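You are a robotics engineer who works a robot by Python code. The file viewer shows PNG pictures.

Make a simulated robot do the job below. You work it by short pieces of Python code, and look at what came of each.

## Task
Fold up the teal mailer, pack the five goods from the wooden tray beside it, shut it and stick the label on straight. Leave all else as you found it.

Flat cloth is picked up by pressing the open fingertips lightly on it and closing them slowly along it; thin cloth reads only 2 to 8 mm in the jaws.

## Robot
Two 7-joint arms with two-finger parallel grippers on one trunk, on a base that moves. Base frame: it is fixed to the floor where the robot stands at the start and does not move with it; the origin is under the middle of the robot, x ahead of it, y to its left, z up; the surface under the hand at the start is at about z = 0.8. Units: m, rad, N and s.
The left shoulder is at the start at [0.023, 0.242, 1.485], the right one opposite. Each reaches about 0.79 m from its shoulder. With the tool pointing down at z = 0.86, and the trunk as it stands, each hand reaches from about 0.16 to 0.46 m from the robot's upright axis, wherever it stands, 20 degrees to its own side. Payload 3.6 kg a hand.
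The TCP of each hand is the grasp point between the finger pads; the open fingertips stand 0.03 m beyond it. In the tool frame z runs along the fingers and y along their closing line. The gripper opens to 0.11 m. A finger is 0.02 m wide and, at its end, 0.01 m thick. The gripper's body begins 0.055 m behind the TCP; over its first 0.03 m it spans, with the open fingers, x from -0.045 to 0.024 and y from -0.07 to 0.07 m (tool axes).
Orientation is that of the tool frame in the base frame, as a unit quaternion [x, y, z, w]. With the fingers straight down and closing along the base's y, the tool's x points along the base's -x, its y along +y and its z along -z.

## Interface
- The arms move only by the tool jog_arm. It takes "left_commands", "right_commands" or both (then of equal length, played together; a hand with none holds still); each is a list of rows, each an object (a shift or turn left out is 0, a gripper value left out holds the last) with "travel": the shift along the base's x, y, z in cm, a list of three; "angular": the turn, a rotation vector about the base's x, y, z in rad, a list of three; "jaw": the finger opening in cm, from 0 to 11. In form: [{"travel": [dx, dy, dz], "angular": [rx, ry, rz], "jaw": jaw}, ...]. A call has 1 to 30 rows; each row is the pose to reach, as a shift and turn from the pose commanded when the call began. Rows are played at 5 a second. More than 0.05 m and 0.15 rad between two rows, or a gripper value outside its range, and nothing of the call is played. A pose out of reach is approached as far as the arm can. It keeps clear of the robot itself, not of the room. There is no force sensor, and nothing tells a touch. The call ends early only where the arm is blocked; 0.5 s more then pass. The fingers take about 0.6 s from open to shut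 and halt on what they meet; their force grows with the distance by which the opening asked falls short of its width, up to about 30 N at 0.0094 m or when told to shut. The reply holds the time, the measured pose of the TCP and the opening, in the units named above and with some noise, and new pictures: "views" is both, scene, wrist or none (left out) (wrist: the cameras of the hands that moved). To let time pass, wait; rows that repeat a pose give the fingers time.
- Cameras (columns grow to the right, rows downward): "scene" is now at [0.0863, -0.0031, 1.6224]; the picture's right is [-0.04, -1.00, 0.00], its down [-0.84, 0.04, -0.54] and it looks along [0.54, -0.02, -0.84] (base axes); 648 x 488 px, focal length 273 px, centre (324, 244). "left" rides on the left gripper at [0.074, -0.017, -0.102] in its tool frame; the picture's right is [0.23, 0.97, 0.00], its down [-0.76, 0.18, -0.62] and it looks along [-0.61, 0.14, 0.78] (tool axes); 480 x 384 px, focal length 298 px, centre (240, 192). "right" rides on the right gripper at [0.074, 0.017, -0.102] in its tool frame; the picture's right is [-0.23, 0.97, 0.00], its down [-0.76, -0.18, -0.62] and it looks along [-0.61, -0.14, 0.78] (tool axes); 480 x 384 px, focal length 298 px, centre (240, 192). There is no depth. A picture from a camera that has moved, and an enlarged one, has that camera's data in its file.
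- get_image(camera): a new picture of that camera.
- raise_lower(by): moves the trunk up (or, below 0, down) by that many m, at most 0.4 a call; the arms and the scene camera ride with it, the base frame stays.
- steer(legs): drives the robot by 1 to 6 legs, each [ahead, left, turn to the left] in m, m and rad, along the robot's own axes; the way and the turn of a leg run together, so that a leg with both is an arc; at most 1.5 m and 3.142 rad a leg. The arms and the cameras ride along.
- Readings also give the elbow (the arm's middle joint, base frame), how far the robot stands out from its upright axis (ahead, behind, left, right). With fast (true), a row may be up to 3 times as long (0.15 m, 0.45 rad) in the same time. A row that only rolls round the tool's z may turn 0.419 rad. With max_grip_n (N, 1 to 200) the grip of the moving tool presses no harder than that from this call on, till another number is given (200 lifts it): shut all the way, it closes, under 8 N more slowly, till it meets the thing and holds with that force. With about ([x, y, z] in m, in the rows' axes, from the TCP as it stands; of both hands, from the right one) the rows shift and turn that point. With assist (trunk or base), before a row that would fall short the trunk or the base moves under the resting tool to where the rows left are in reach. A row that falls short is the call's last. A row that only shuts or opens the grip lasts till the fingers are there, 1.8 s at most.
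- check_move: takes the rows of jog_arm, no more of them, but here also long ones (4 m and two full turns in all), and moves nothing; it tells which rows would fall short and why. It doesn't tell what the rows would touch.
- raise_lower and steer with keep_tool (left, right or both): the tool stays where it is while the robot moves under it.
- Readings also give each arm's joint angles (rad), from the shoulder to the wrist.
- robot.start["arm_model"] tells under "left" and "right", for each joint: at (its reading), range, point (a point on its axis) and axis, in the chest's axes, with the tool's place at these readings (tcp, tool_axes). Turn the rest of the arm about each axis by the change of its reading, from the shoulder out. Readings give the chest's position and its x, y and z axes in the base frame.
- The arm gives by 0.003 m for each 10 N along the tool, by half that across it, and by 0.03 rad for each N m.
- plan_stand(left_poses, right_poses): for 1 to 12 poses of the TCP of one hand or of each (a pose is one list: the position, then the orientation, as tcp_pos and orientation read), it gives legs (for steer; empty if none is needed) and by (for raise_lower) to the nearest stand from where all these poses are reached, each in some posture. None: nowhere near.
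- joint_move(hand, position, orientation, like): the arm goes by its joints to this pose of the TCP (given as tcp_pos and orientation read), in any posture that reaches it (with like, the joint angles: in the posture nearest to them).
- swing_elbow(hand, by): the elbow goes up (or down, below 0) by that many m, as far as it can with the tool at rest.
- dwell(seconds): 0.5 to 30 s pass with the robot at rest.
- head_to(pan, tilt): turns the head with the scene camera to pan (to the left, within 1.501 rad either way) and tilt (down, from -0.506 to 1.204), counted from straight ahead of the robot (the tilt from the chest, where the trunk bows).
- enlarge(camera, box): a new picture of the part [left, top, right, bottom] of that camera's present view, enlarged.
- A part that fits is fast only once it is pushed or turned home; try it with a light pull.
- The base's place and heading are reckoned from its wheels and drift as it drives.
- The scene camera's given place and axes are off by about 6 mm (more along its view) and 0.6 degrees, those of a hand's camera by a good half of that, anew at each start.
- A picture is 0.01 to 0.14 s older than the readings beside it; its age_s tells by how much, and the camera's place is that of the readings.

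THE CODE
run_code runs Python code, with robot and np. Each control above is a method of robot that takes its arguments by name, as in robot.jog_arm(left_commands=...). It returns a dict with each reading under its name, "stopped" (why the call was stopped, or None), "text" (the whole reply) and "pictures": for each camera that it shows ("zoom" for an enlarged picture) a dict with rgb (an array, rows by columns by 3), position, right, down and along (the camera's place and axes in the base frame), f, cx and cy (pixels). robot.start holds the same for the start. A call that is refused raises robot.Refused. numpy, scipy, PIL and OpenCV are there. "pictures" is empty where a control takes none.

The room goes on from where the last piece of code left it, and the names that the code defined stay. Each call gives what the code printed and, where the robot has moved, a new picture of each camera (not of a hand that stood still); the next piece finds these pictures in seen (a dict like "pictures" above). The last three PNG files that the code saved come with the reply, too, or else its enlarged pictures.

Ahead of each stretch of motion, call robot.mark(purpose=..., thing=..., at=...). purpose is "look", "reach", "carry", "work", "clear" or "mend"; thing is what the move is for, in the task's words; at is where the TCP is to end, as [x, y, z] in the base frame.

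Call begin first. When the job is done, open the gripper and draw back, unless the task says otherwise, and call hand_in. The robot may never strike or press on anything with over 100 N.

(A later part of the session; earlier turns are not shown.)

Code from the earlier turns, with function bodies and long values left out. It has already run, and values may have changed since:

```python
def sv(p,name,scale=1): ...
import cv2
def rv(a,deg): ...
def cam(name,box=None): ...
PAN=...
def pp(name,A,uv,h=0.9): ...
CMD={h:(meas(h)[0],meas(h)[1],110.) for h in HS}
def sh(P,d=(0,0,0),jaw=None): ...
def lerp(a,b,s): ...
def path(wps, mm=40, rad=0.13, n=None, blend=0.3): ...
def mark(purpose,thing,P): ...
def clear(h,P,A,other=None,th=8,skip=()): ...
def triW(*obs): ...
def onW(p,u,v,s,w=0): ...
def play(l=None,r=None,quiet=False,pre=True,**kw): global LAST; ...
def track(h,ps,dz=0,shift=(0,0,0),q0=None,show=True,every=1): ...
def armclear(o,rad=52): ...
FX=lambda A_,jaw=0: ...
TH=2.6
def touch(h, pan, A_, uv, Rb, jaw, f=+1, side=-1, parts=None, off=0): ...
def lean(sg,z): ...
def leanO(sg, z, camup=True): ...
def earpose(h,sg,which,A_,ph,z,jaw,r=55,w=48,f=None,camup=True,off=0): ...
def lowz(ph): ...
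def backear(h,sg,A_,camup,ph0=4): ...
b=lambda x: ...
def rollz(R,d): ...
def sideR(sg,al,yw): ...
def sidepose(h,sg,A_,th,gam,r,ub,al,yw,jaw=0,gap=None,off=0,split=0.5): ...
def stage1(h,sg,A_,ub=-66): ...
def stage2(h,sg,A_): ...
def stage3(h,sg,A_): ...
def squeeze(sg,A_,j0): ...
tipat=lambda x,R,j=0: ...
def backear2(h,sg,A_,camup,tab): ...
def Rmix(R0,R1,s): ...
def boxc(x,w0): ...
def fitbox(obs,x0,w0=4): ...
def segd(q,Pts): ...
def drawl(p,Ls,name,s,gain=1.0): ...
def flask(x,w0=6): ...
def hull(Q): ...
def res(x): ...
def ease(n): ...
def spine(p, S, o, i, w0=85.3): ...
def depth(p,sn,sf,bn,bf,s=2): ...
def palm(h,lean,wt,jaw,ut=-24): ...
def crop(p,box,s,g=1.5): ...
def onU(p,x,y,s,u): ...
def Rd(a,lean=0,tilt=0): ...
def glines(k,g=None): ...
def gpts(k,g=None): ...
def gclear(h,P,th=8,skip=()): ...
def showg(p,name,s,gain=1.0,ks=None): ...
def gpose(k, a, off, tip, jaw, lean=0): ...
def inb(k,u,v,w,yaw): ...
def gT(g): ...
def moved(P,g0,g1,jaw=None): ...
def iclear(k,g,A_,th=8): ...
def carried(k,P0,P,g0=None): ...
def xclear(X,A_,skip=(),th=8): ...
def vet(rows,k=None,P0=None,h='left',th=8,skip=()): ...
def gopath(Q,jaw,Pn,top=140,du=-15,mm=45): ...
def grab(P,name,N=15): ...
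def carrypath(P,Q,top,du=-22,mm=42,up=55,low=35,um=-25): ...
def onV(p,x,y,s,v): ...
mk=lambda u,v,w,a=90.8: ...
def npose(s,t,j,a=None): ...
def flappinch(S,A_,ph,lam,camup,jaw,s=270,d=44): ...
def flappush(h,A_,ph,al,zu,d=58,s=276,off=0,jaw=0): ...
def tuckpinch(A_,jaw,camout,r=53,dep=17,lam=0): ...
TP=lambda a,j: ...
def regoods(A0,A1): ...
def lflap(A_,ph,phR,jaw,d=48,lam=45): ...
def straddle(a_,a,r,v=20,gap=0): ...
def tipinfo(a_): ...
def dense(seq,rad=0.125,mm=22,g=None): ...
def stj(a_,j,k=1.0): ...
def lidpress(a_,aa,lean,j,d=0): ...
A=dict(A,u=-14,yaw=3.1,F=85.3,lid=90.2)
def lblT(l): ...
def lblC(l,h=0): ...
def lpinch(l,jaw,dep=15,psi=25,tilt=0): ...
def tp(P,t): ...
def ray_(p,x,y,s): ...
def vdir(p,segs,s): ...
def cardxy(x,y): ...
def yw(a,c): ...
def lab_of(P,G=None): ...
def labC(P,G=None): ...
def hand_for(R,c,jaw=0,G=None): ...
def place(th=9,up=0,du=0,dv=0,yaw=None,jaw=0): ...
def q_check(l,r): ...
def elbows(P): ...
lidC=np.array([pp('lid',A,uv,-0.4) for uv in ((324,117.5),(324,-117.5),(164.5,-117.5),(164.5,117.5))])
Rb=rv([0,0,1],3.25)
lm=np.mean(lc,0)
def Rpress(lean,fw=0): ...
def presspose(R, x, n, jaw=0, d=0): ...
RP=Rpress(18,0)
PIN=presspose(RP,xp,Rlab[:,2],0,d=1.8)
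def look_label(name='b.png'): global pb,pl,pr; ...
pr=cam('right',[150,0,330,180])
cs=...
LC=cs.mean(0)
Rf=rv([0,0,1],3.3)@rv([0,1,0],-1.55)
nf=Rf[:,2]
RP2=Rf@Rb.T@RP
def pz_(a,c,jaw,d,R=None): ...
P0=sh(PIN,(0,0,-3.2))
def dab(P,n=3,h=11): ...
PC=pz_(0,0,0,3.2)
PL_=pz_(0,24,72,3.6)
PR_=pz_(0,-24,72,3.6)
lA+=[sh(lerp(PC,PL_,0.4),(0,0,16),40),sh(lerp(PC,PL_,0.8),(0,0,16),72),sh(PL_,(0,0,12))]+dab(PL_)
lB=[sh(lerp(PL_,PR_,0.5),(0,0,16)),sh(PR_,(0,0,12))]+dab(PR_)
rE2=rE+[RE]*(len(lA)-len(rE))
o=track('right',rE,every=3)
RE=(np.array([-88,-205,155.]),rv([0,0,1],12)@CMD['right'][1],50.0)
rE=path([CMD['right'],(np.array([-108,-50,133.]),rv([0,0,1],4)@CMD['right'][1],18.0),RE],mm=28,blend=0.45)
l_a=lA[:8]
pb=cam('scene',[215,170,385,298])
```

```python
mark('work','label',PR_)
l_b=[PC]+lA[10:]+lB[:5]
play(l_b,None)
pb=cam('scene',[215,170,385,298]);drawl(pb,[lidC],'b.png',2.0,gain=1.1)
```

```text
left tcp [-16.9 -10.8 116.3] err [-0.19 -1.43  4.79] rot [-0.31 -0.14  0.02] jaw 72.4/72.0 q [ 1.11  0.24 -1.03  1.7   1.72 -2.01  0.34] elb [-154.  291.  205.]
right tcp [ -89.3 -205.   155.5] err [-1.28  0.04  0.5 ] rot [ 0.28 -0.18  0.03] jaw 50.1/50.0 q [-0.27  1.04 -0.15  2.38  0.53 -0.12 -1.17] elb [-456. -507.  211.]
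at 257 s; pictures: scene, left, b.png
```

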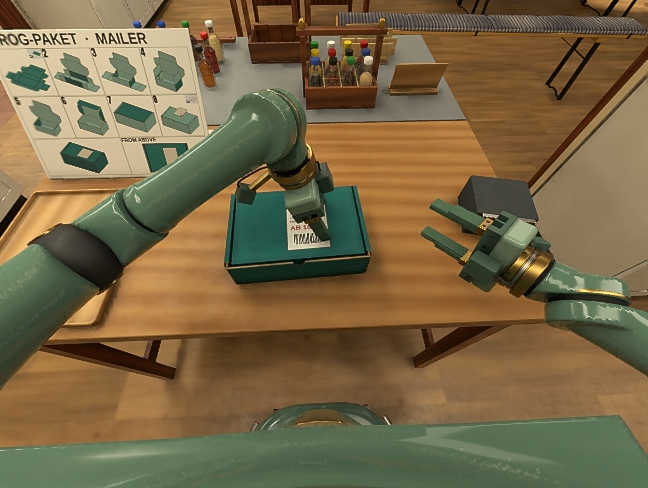

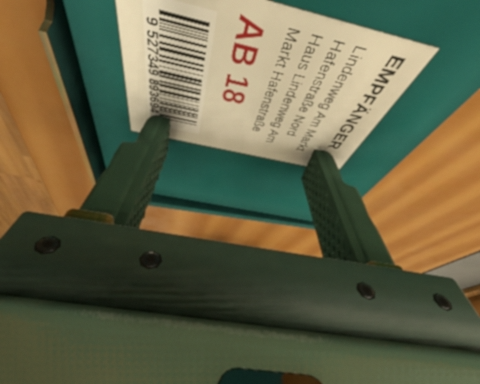

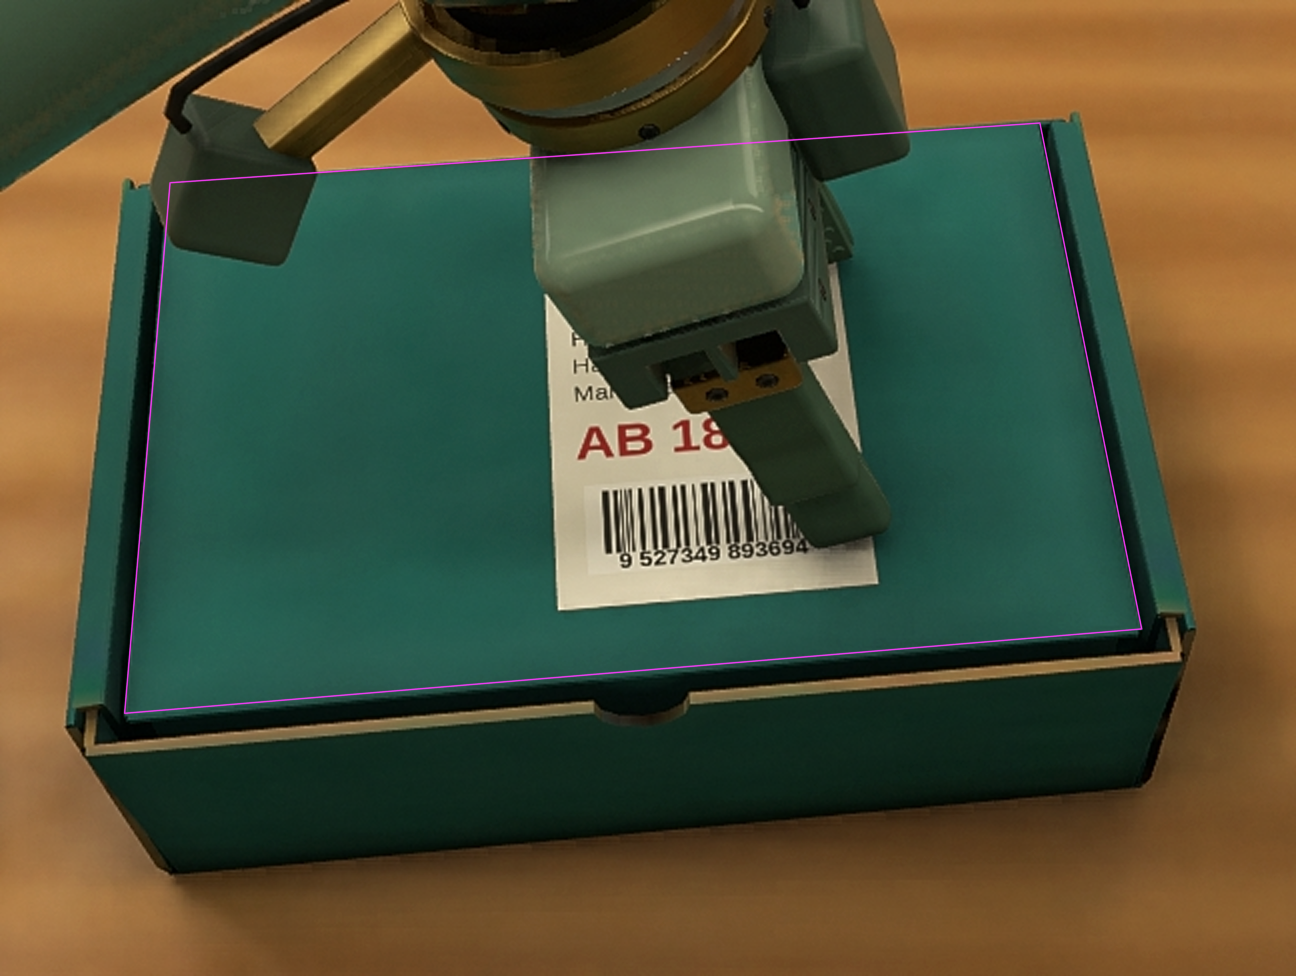

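```python
print(TH,[pp('sR',A,uv,h).round(1) for uv in PAN['sR'][3][:2] for h in (-0.4,2.2)])
for F in (90,88,86,85.3,84,82):
    a_=dict(A,F=F);print(F,[round(pp('eFR',a_,uv)[2],1) for uv in PAN['eFR'][3]])
p1=cam('right',[260,0,480,215]);sv(np.clip(cv2.resize(p1['rgb'],None,fx=2.2,fy=2.2,interpolation=cv2.INTER_CUBIC)*2.2,0,255).astype(np.uint8),'r.png')
p2=cam('scene',[345,235,385,280]);sv(np.clip(cv2.resize(p2['rgb'],None,fx=1.6,fy=1.6,interpolation=cv2.INTER_CUBIC)*1.8,0,255).astype(np.uint8),'c.png')
```

```text
2.6 [array([ -86.4, -100. ,   85.1]), array([-86.4, -99.6,  82.5]), array([ 72.3, -91.4,  85.1]), array([ 72.3, -91. ,  82.5])]
90 [np.float64(3.4), np.float64(3.9), np.float64(7.9), np.float64(65.9), np.float64(77.9), np.float64(81.4)]
88 [np.float64(3.4), np.float64(6.4), np.float64(10.6), np.float64(68.5), np.float64(79.7), np.float64(81.4)]
86 [np.float64(3.4), np.float64(8.9), np.float64(13.3), np.float64(71.1), np.float64(81.4), np.float64(81.2)]
85.3 [np.float64(3.4), np.float64(9.8), np.float64(14.2), np.float64(72.0), np.float64(82.0), np.float64(81.1)]
84 [np.float64(3.4), np.float64(11.4), np.float64(15.9), np.float64(73.6), np.float64(83.0), np.float64(81.0)]
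82 [np.float64(3.4), np.float64(13.9), np.float64(18.5), np.float64(76.0), np.float64(84.5), np.float64(80.6)]
at 257 s; pictures: r.png, c.png
```

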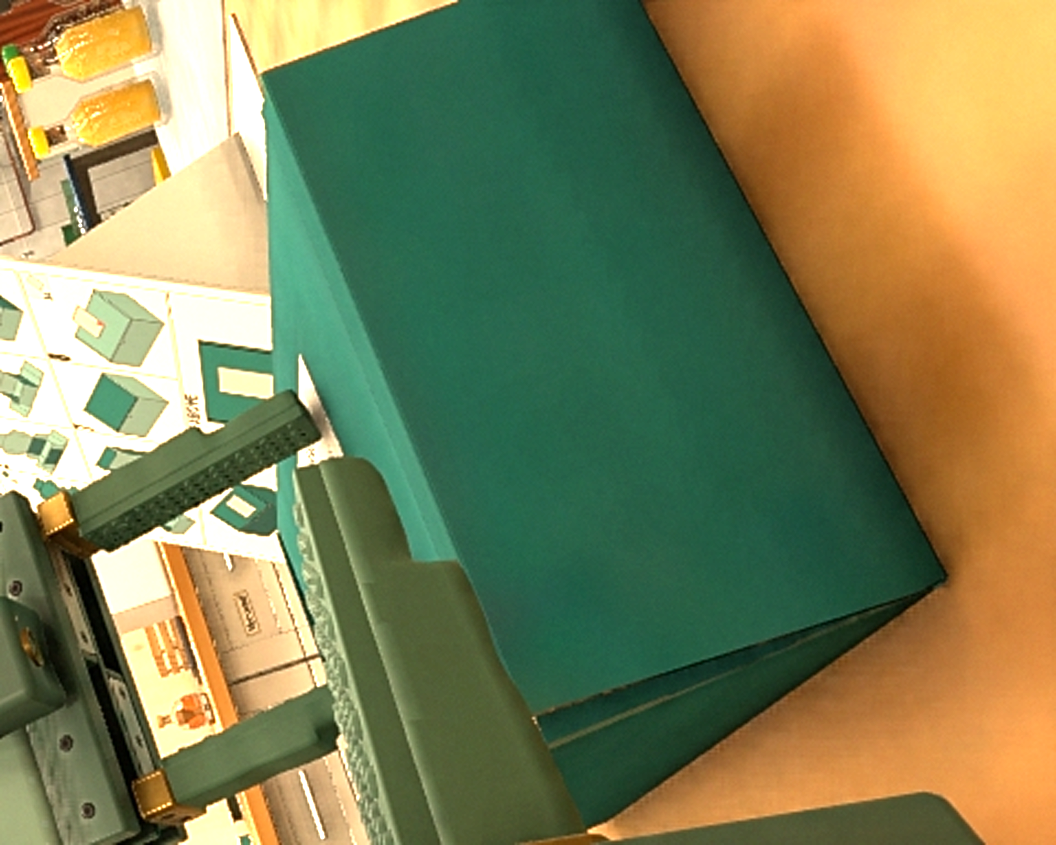

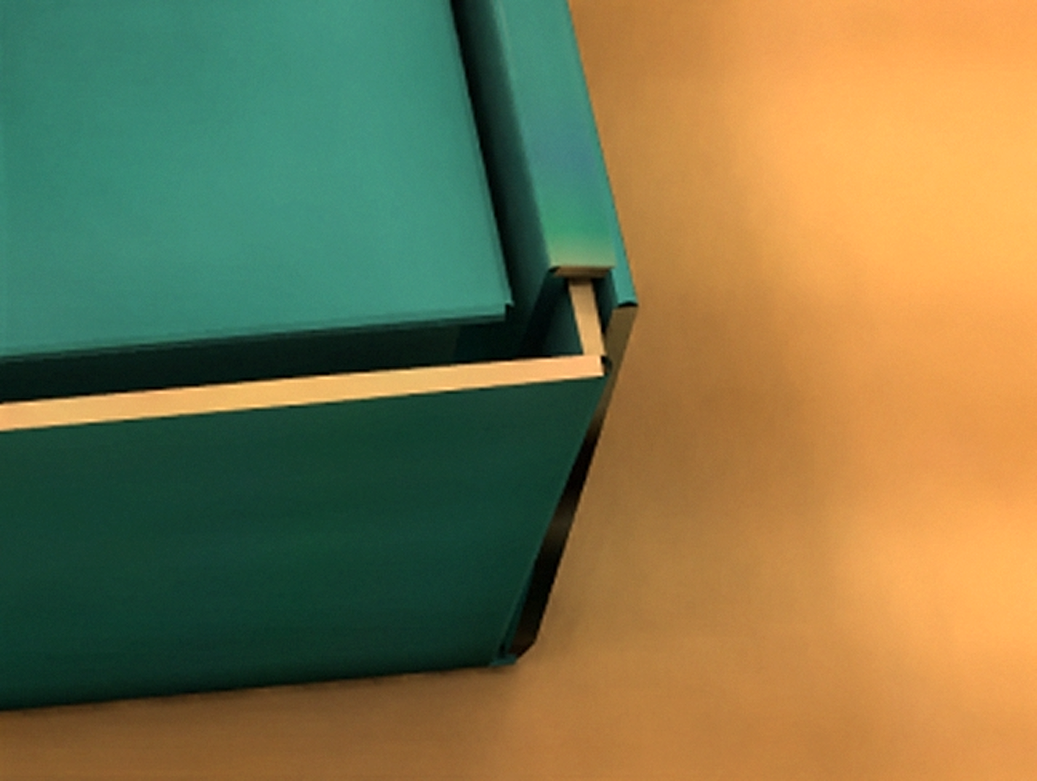

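```python
LE=(np.array([-85,225,190.]),Rpress(30),85.0)
lE=[sh(PR_,(0,0,12))]+path([sh(PR_,(0,0,12)),sh(PR_,(-5,15,50)),LE],mm=36,blend=0.45)
print([{k:v for k,v in clear('left',P,A,CMD['right'],th=12).items()} for P in lE])
print(armclear(track('left',lE,show=False)))
mark('clear','label',LE)
play(lE,None)
ps=cam('scene');sv(ps,'s.png',2)
pb=cam('scene',[215,170,385,298]);sv(pb,'b.png',2)
```

```text
[{'f+|lid': 9.6, 'f-|lid': 9.1}, {}, {}, {}, {}, {}, {}, {}, {}]
['rimR 177', 'rimR 207', 'rimR 217', 'card 213', 'card 209', 'card 211', 'card 218', 'card 227', 'card 236']
left tcp [-87.  224.4 190.2] err [-1.98 -0.59  0.2 ] rot [ 0.18 -0.17  0.24] jaw 85.6/85.0 q [ 0.8   1.02 -0.49  2.18  2.23 -1.9   0.02] elb [-290.  503.  246.]
right tcp [ -87.8 -206.5  155.4] err [ 0.18 -1.48  0.4 ] rot [ 0.28 -0.18  0.03] jaw 50.1/50.0 q [-0.27  1.04 -0.15  2.38  0.53 -0.12 -1.17] elb [-456. -507.  211.]
at 259 s; pictures: scene, left, s.png, b.png
```

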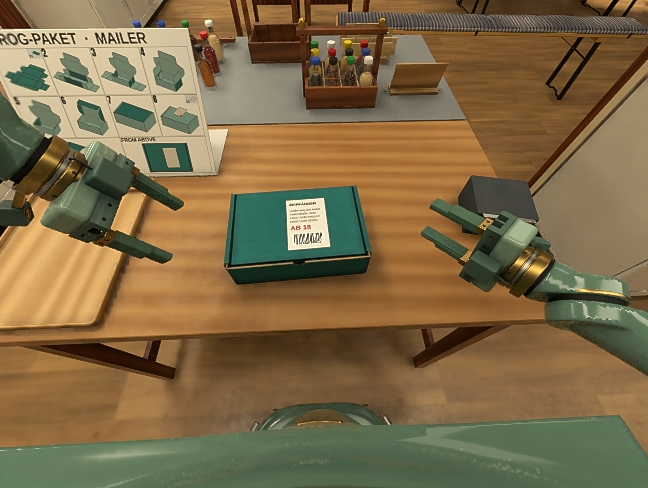

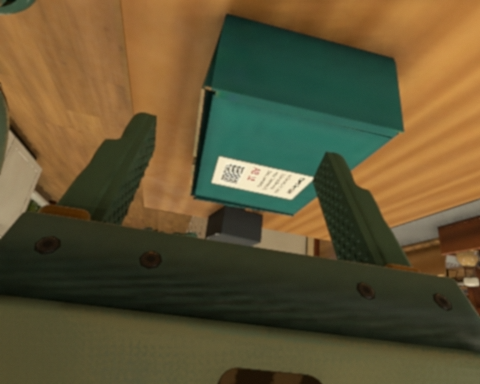

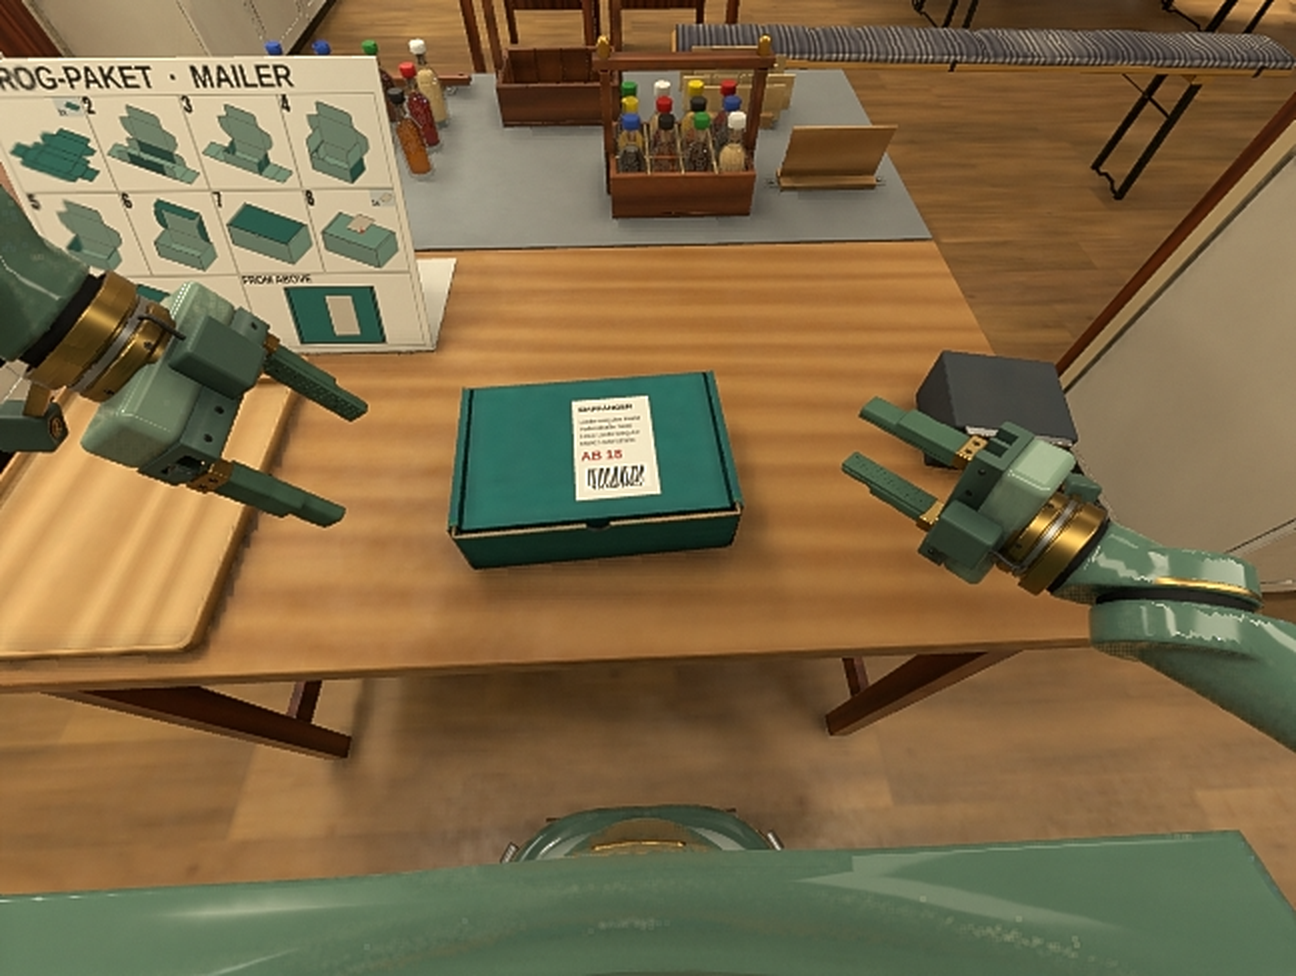

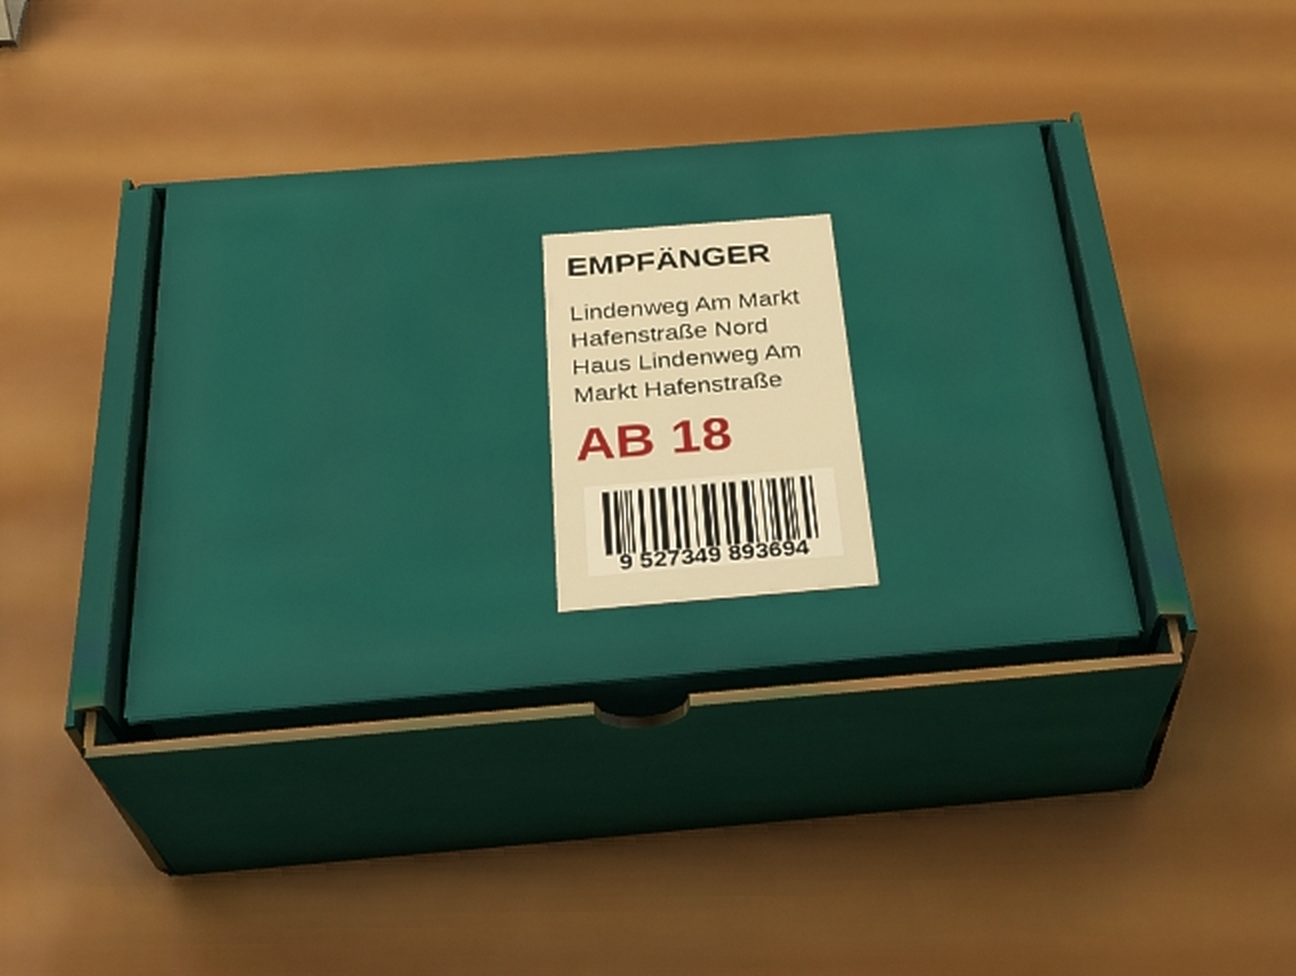

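```python
H=cv2.getPerspectiveTransform(np.float32([(127,720),(1141,633),(1040,126),(165,188)]),np.float32([(-79.75,117.5),(-79.75,-117.5),(79.75,-117.5),(79.75,117.5)]))
q=cv2.perspectiveTransform(np.float32([[(558,611),(878.5,584),(830.5,214),(542.5,235.5)]]),H)[0];print(q.round(1),q.mean(0).round(1))
print('turn',[round(float(x),2) for x in (yw(q[1],q[0])-90,yw(q[2],q[3])-90,yw(q[0],q[3]),yw(q[1],q[2]))])
pc=cam('scene',[110,85,230,180]);sv(pc,'card.png',1.8)
p1=cam('right',[240,0,480,215]);sv(np.clip(cv2.resize(p1['rgb'],None,fx=2.2,fy=2.2,interpolation=cv2.INTER_CUBIC)*1.4,0,255).astype(np.uint8),'r.png')
p1=cam('left',[170,0,420,230]);sv(p1,'l.png',2)
```

```text
[[-60.5  18.6]
 [-60.4 -57.5]
 [ 54.2 -57.6]
 [ 54.1  18.4]] [ -3.2 -19.5]
turn [0.03, 0.12, -0.08, -0.03]
at 259 s; pictures: card.png, r.png, l.png
```

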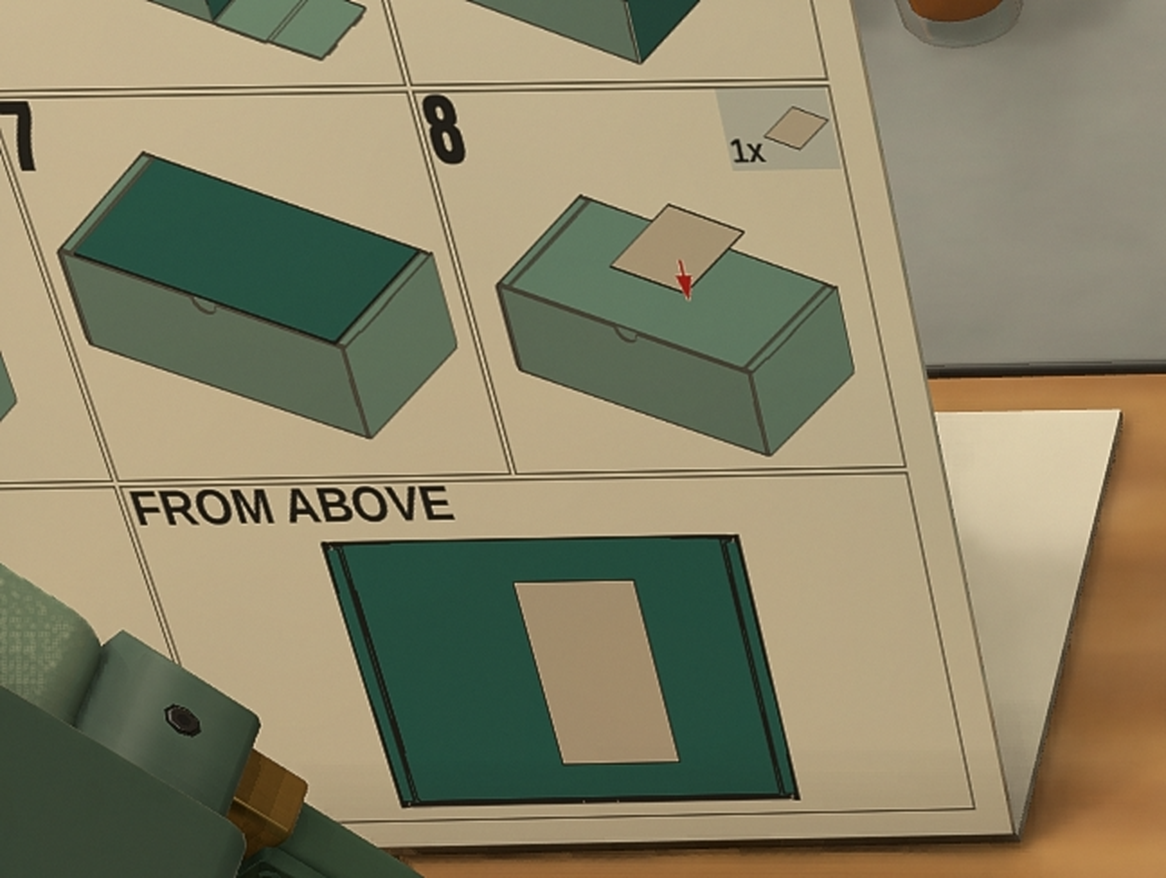

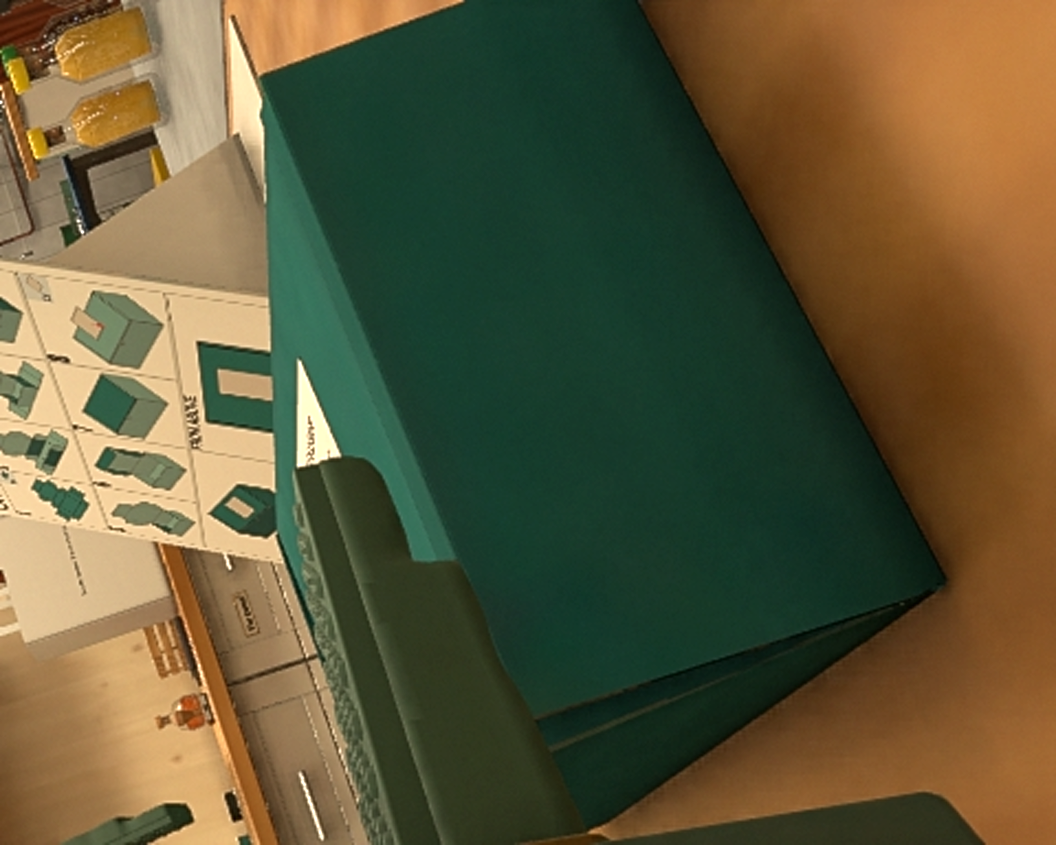

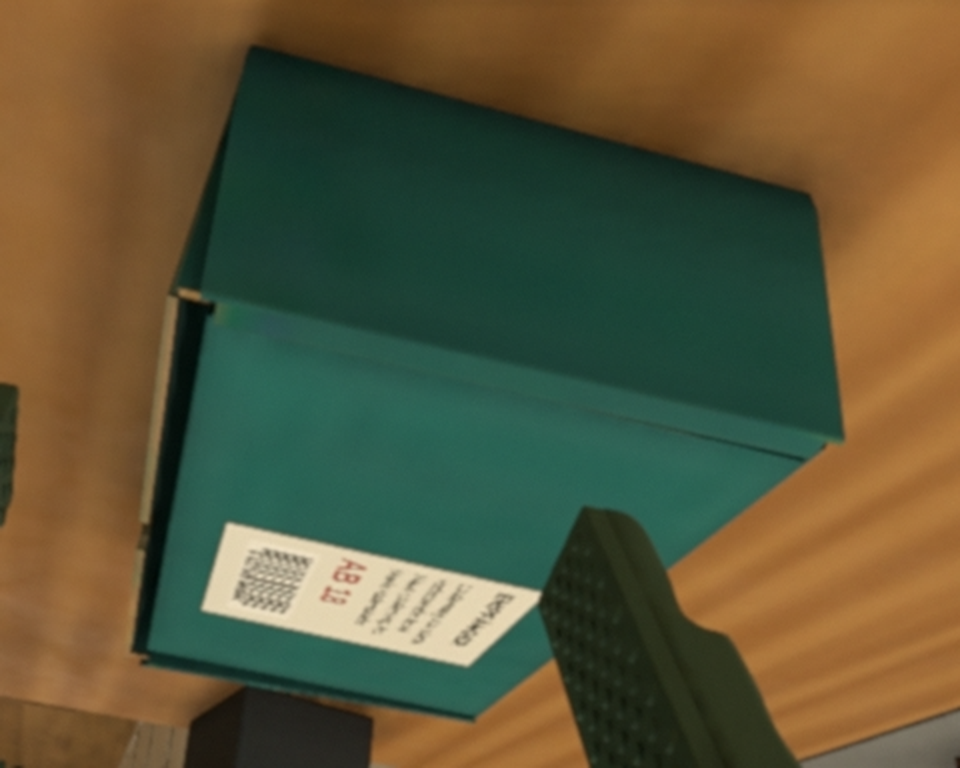

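Request:
hand_in()

```text
Handed in.
```

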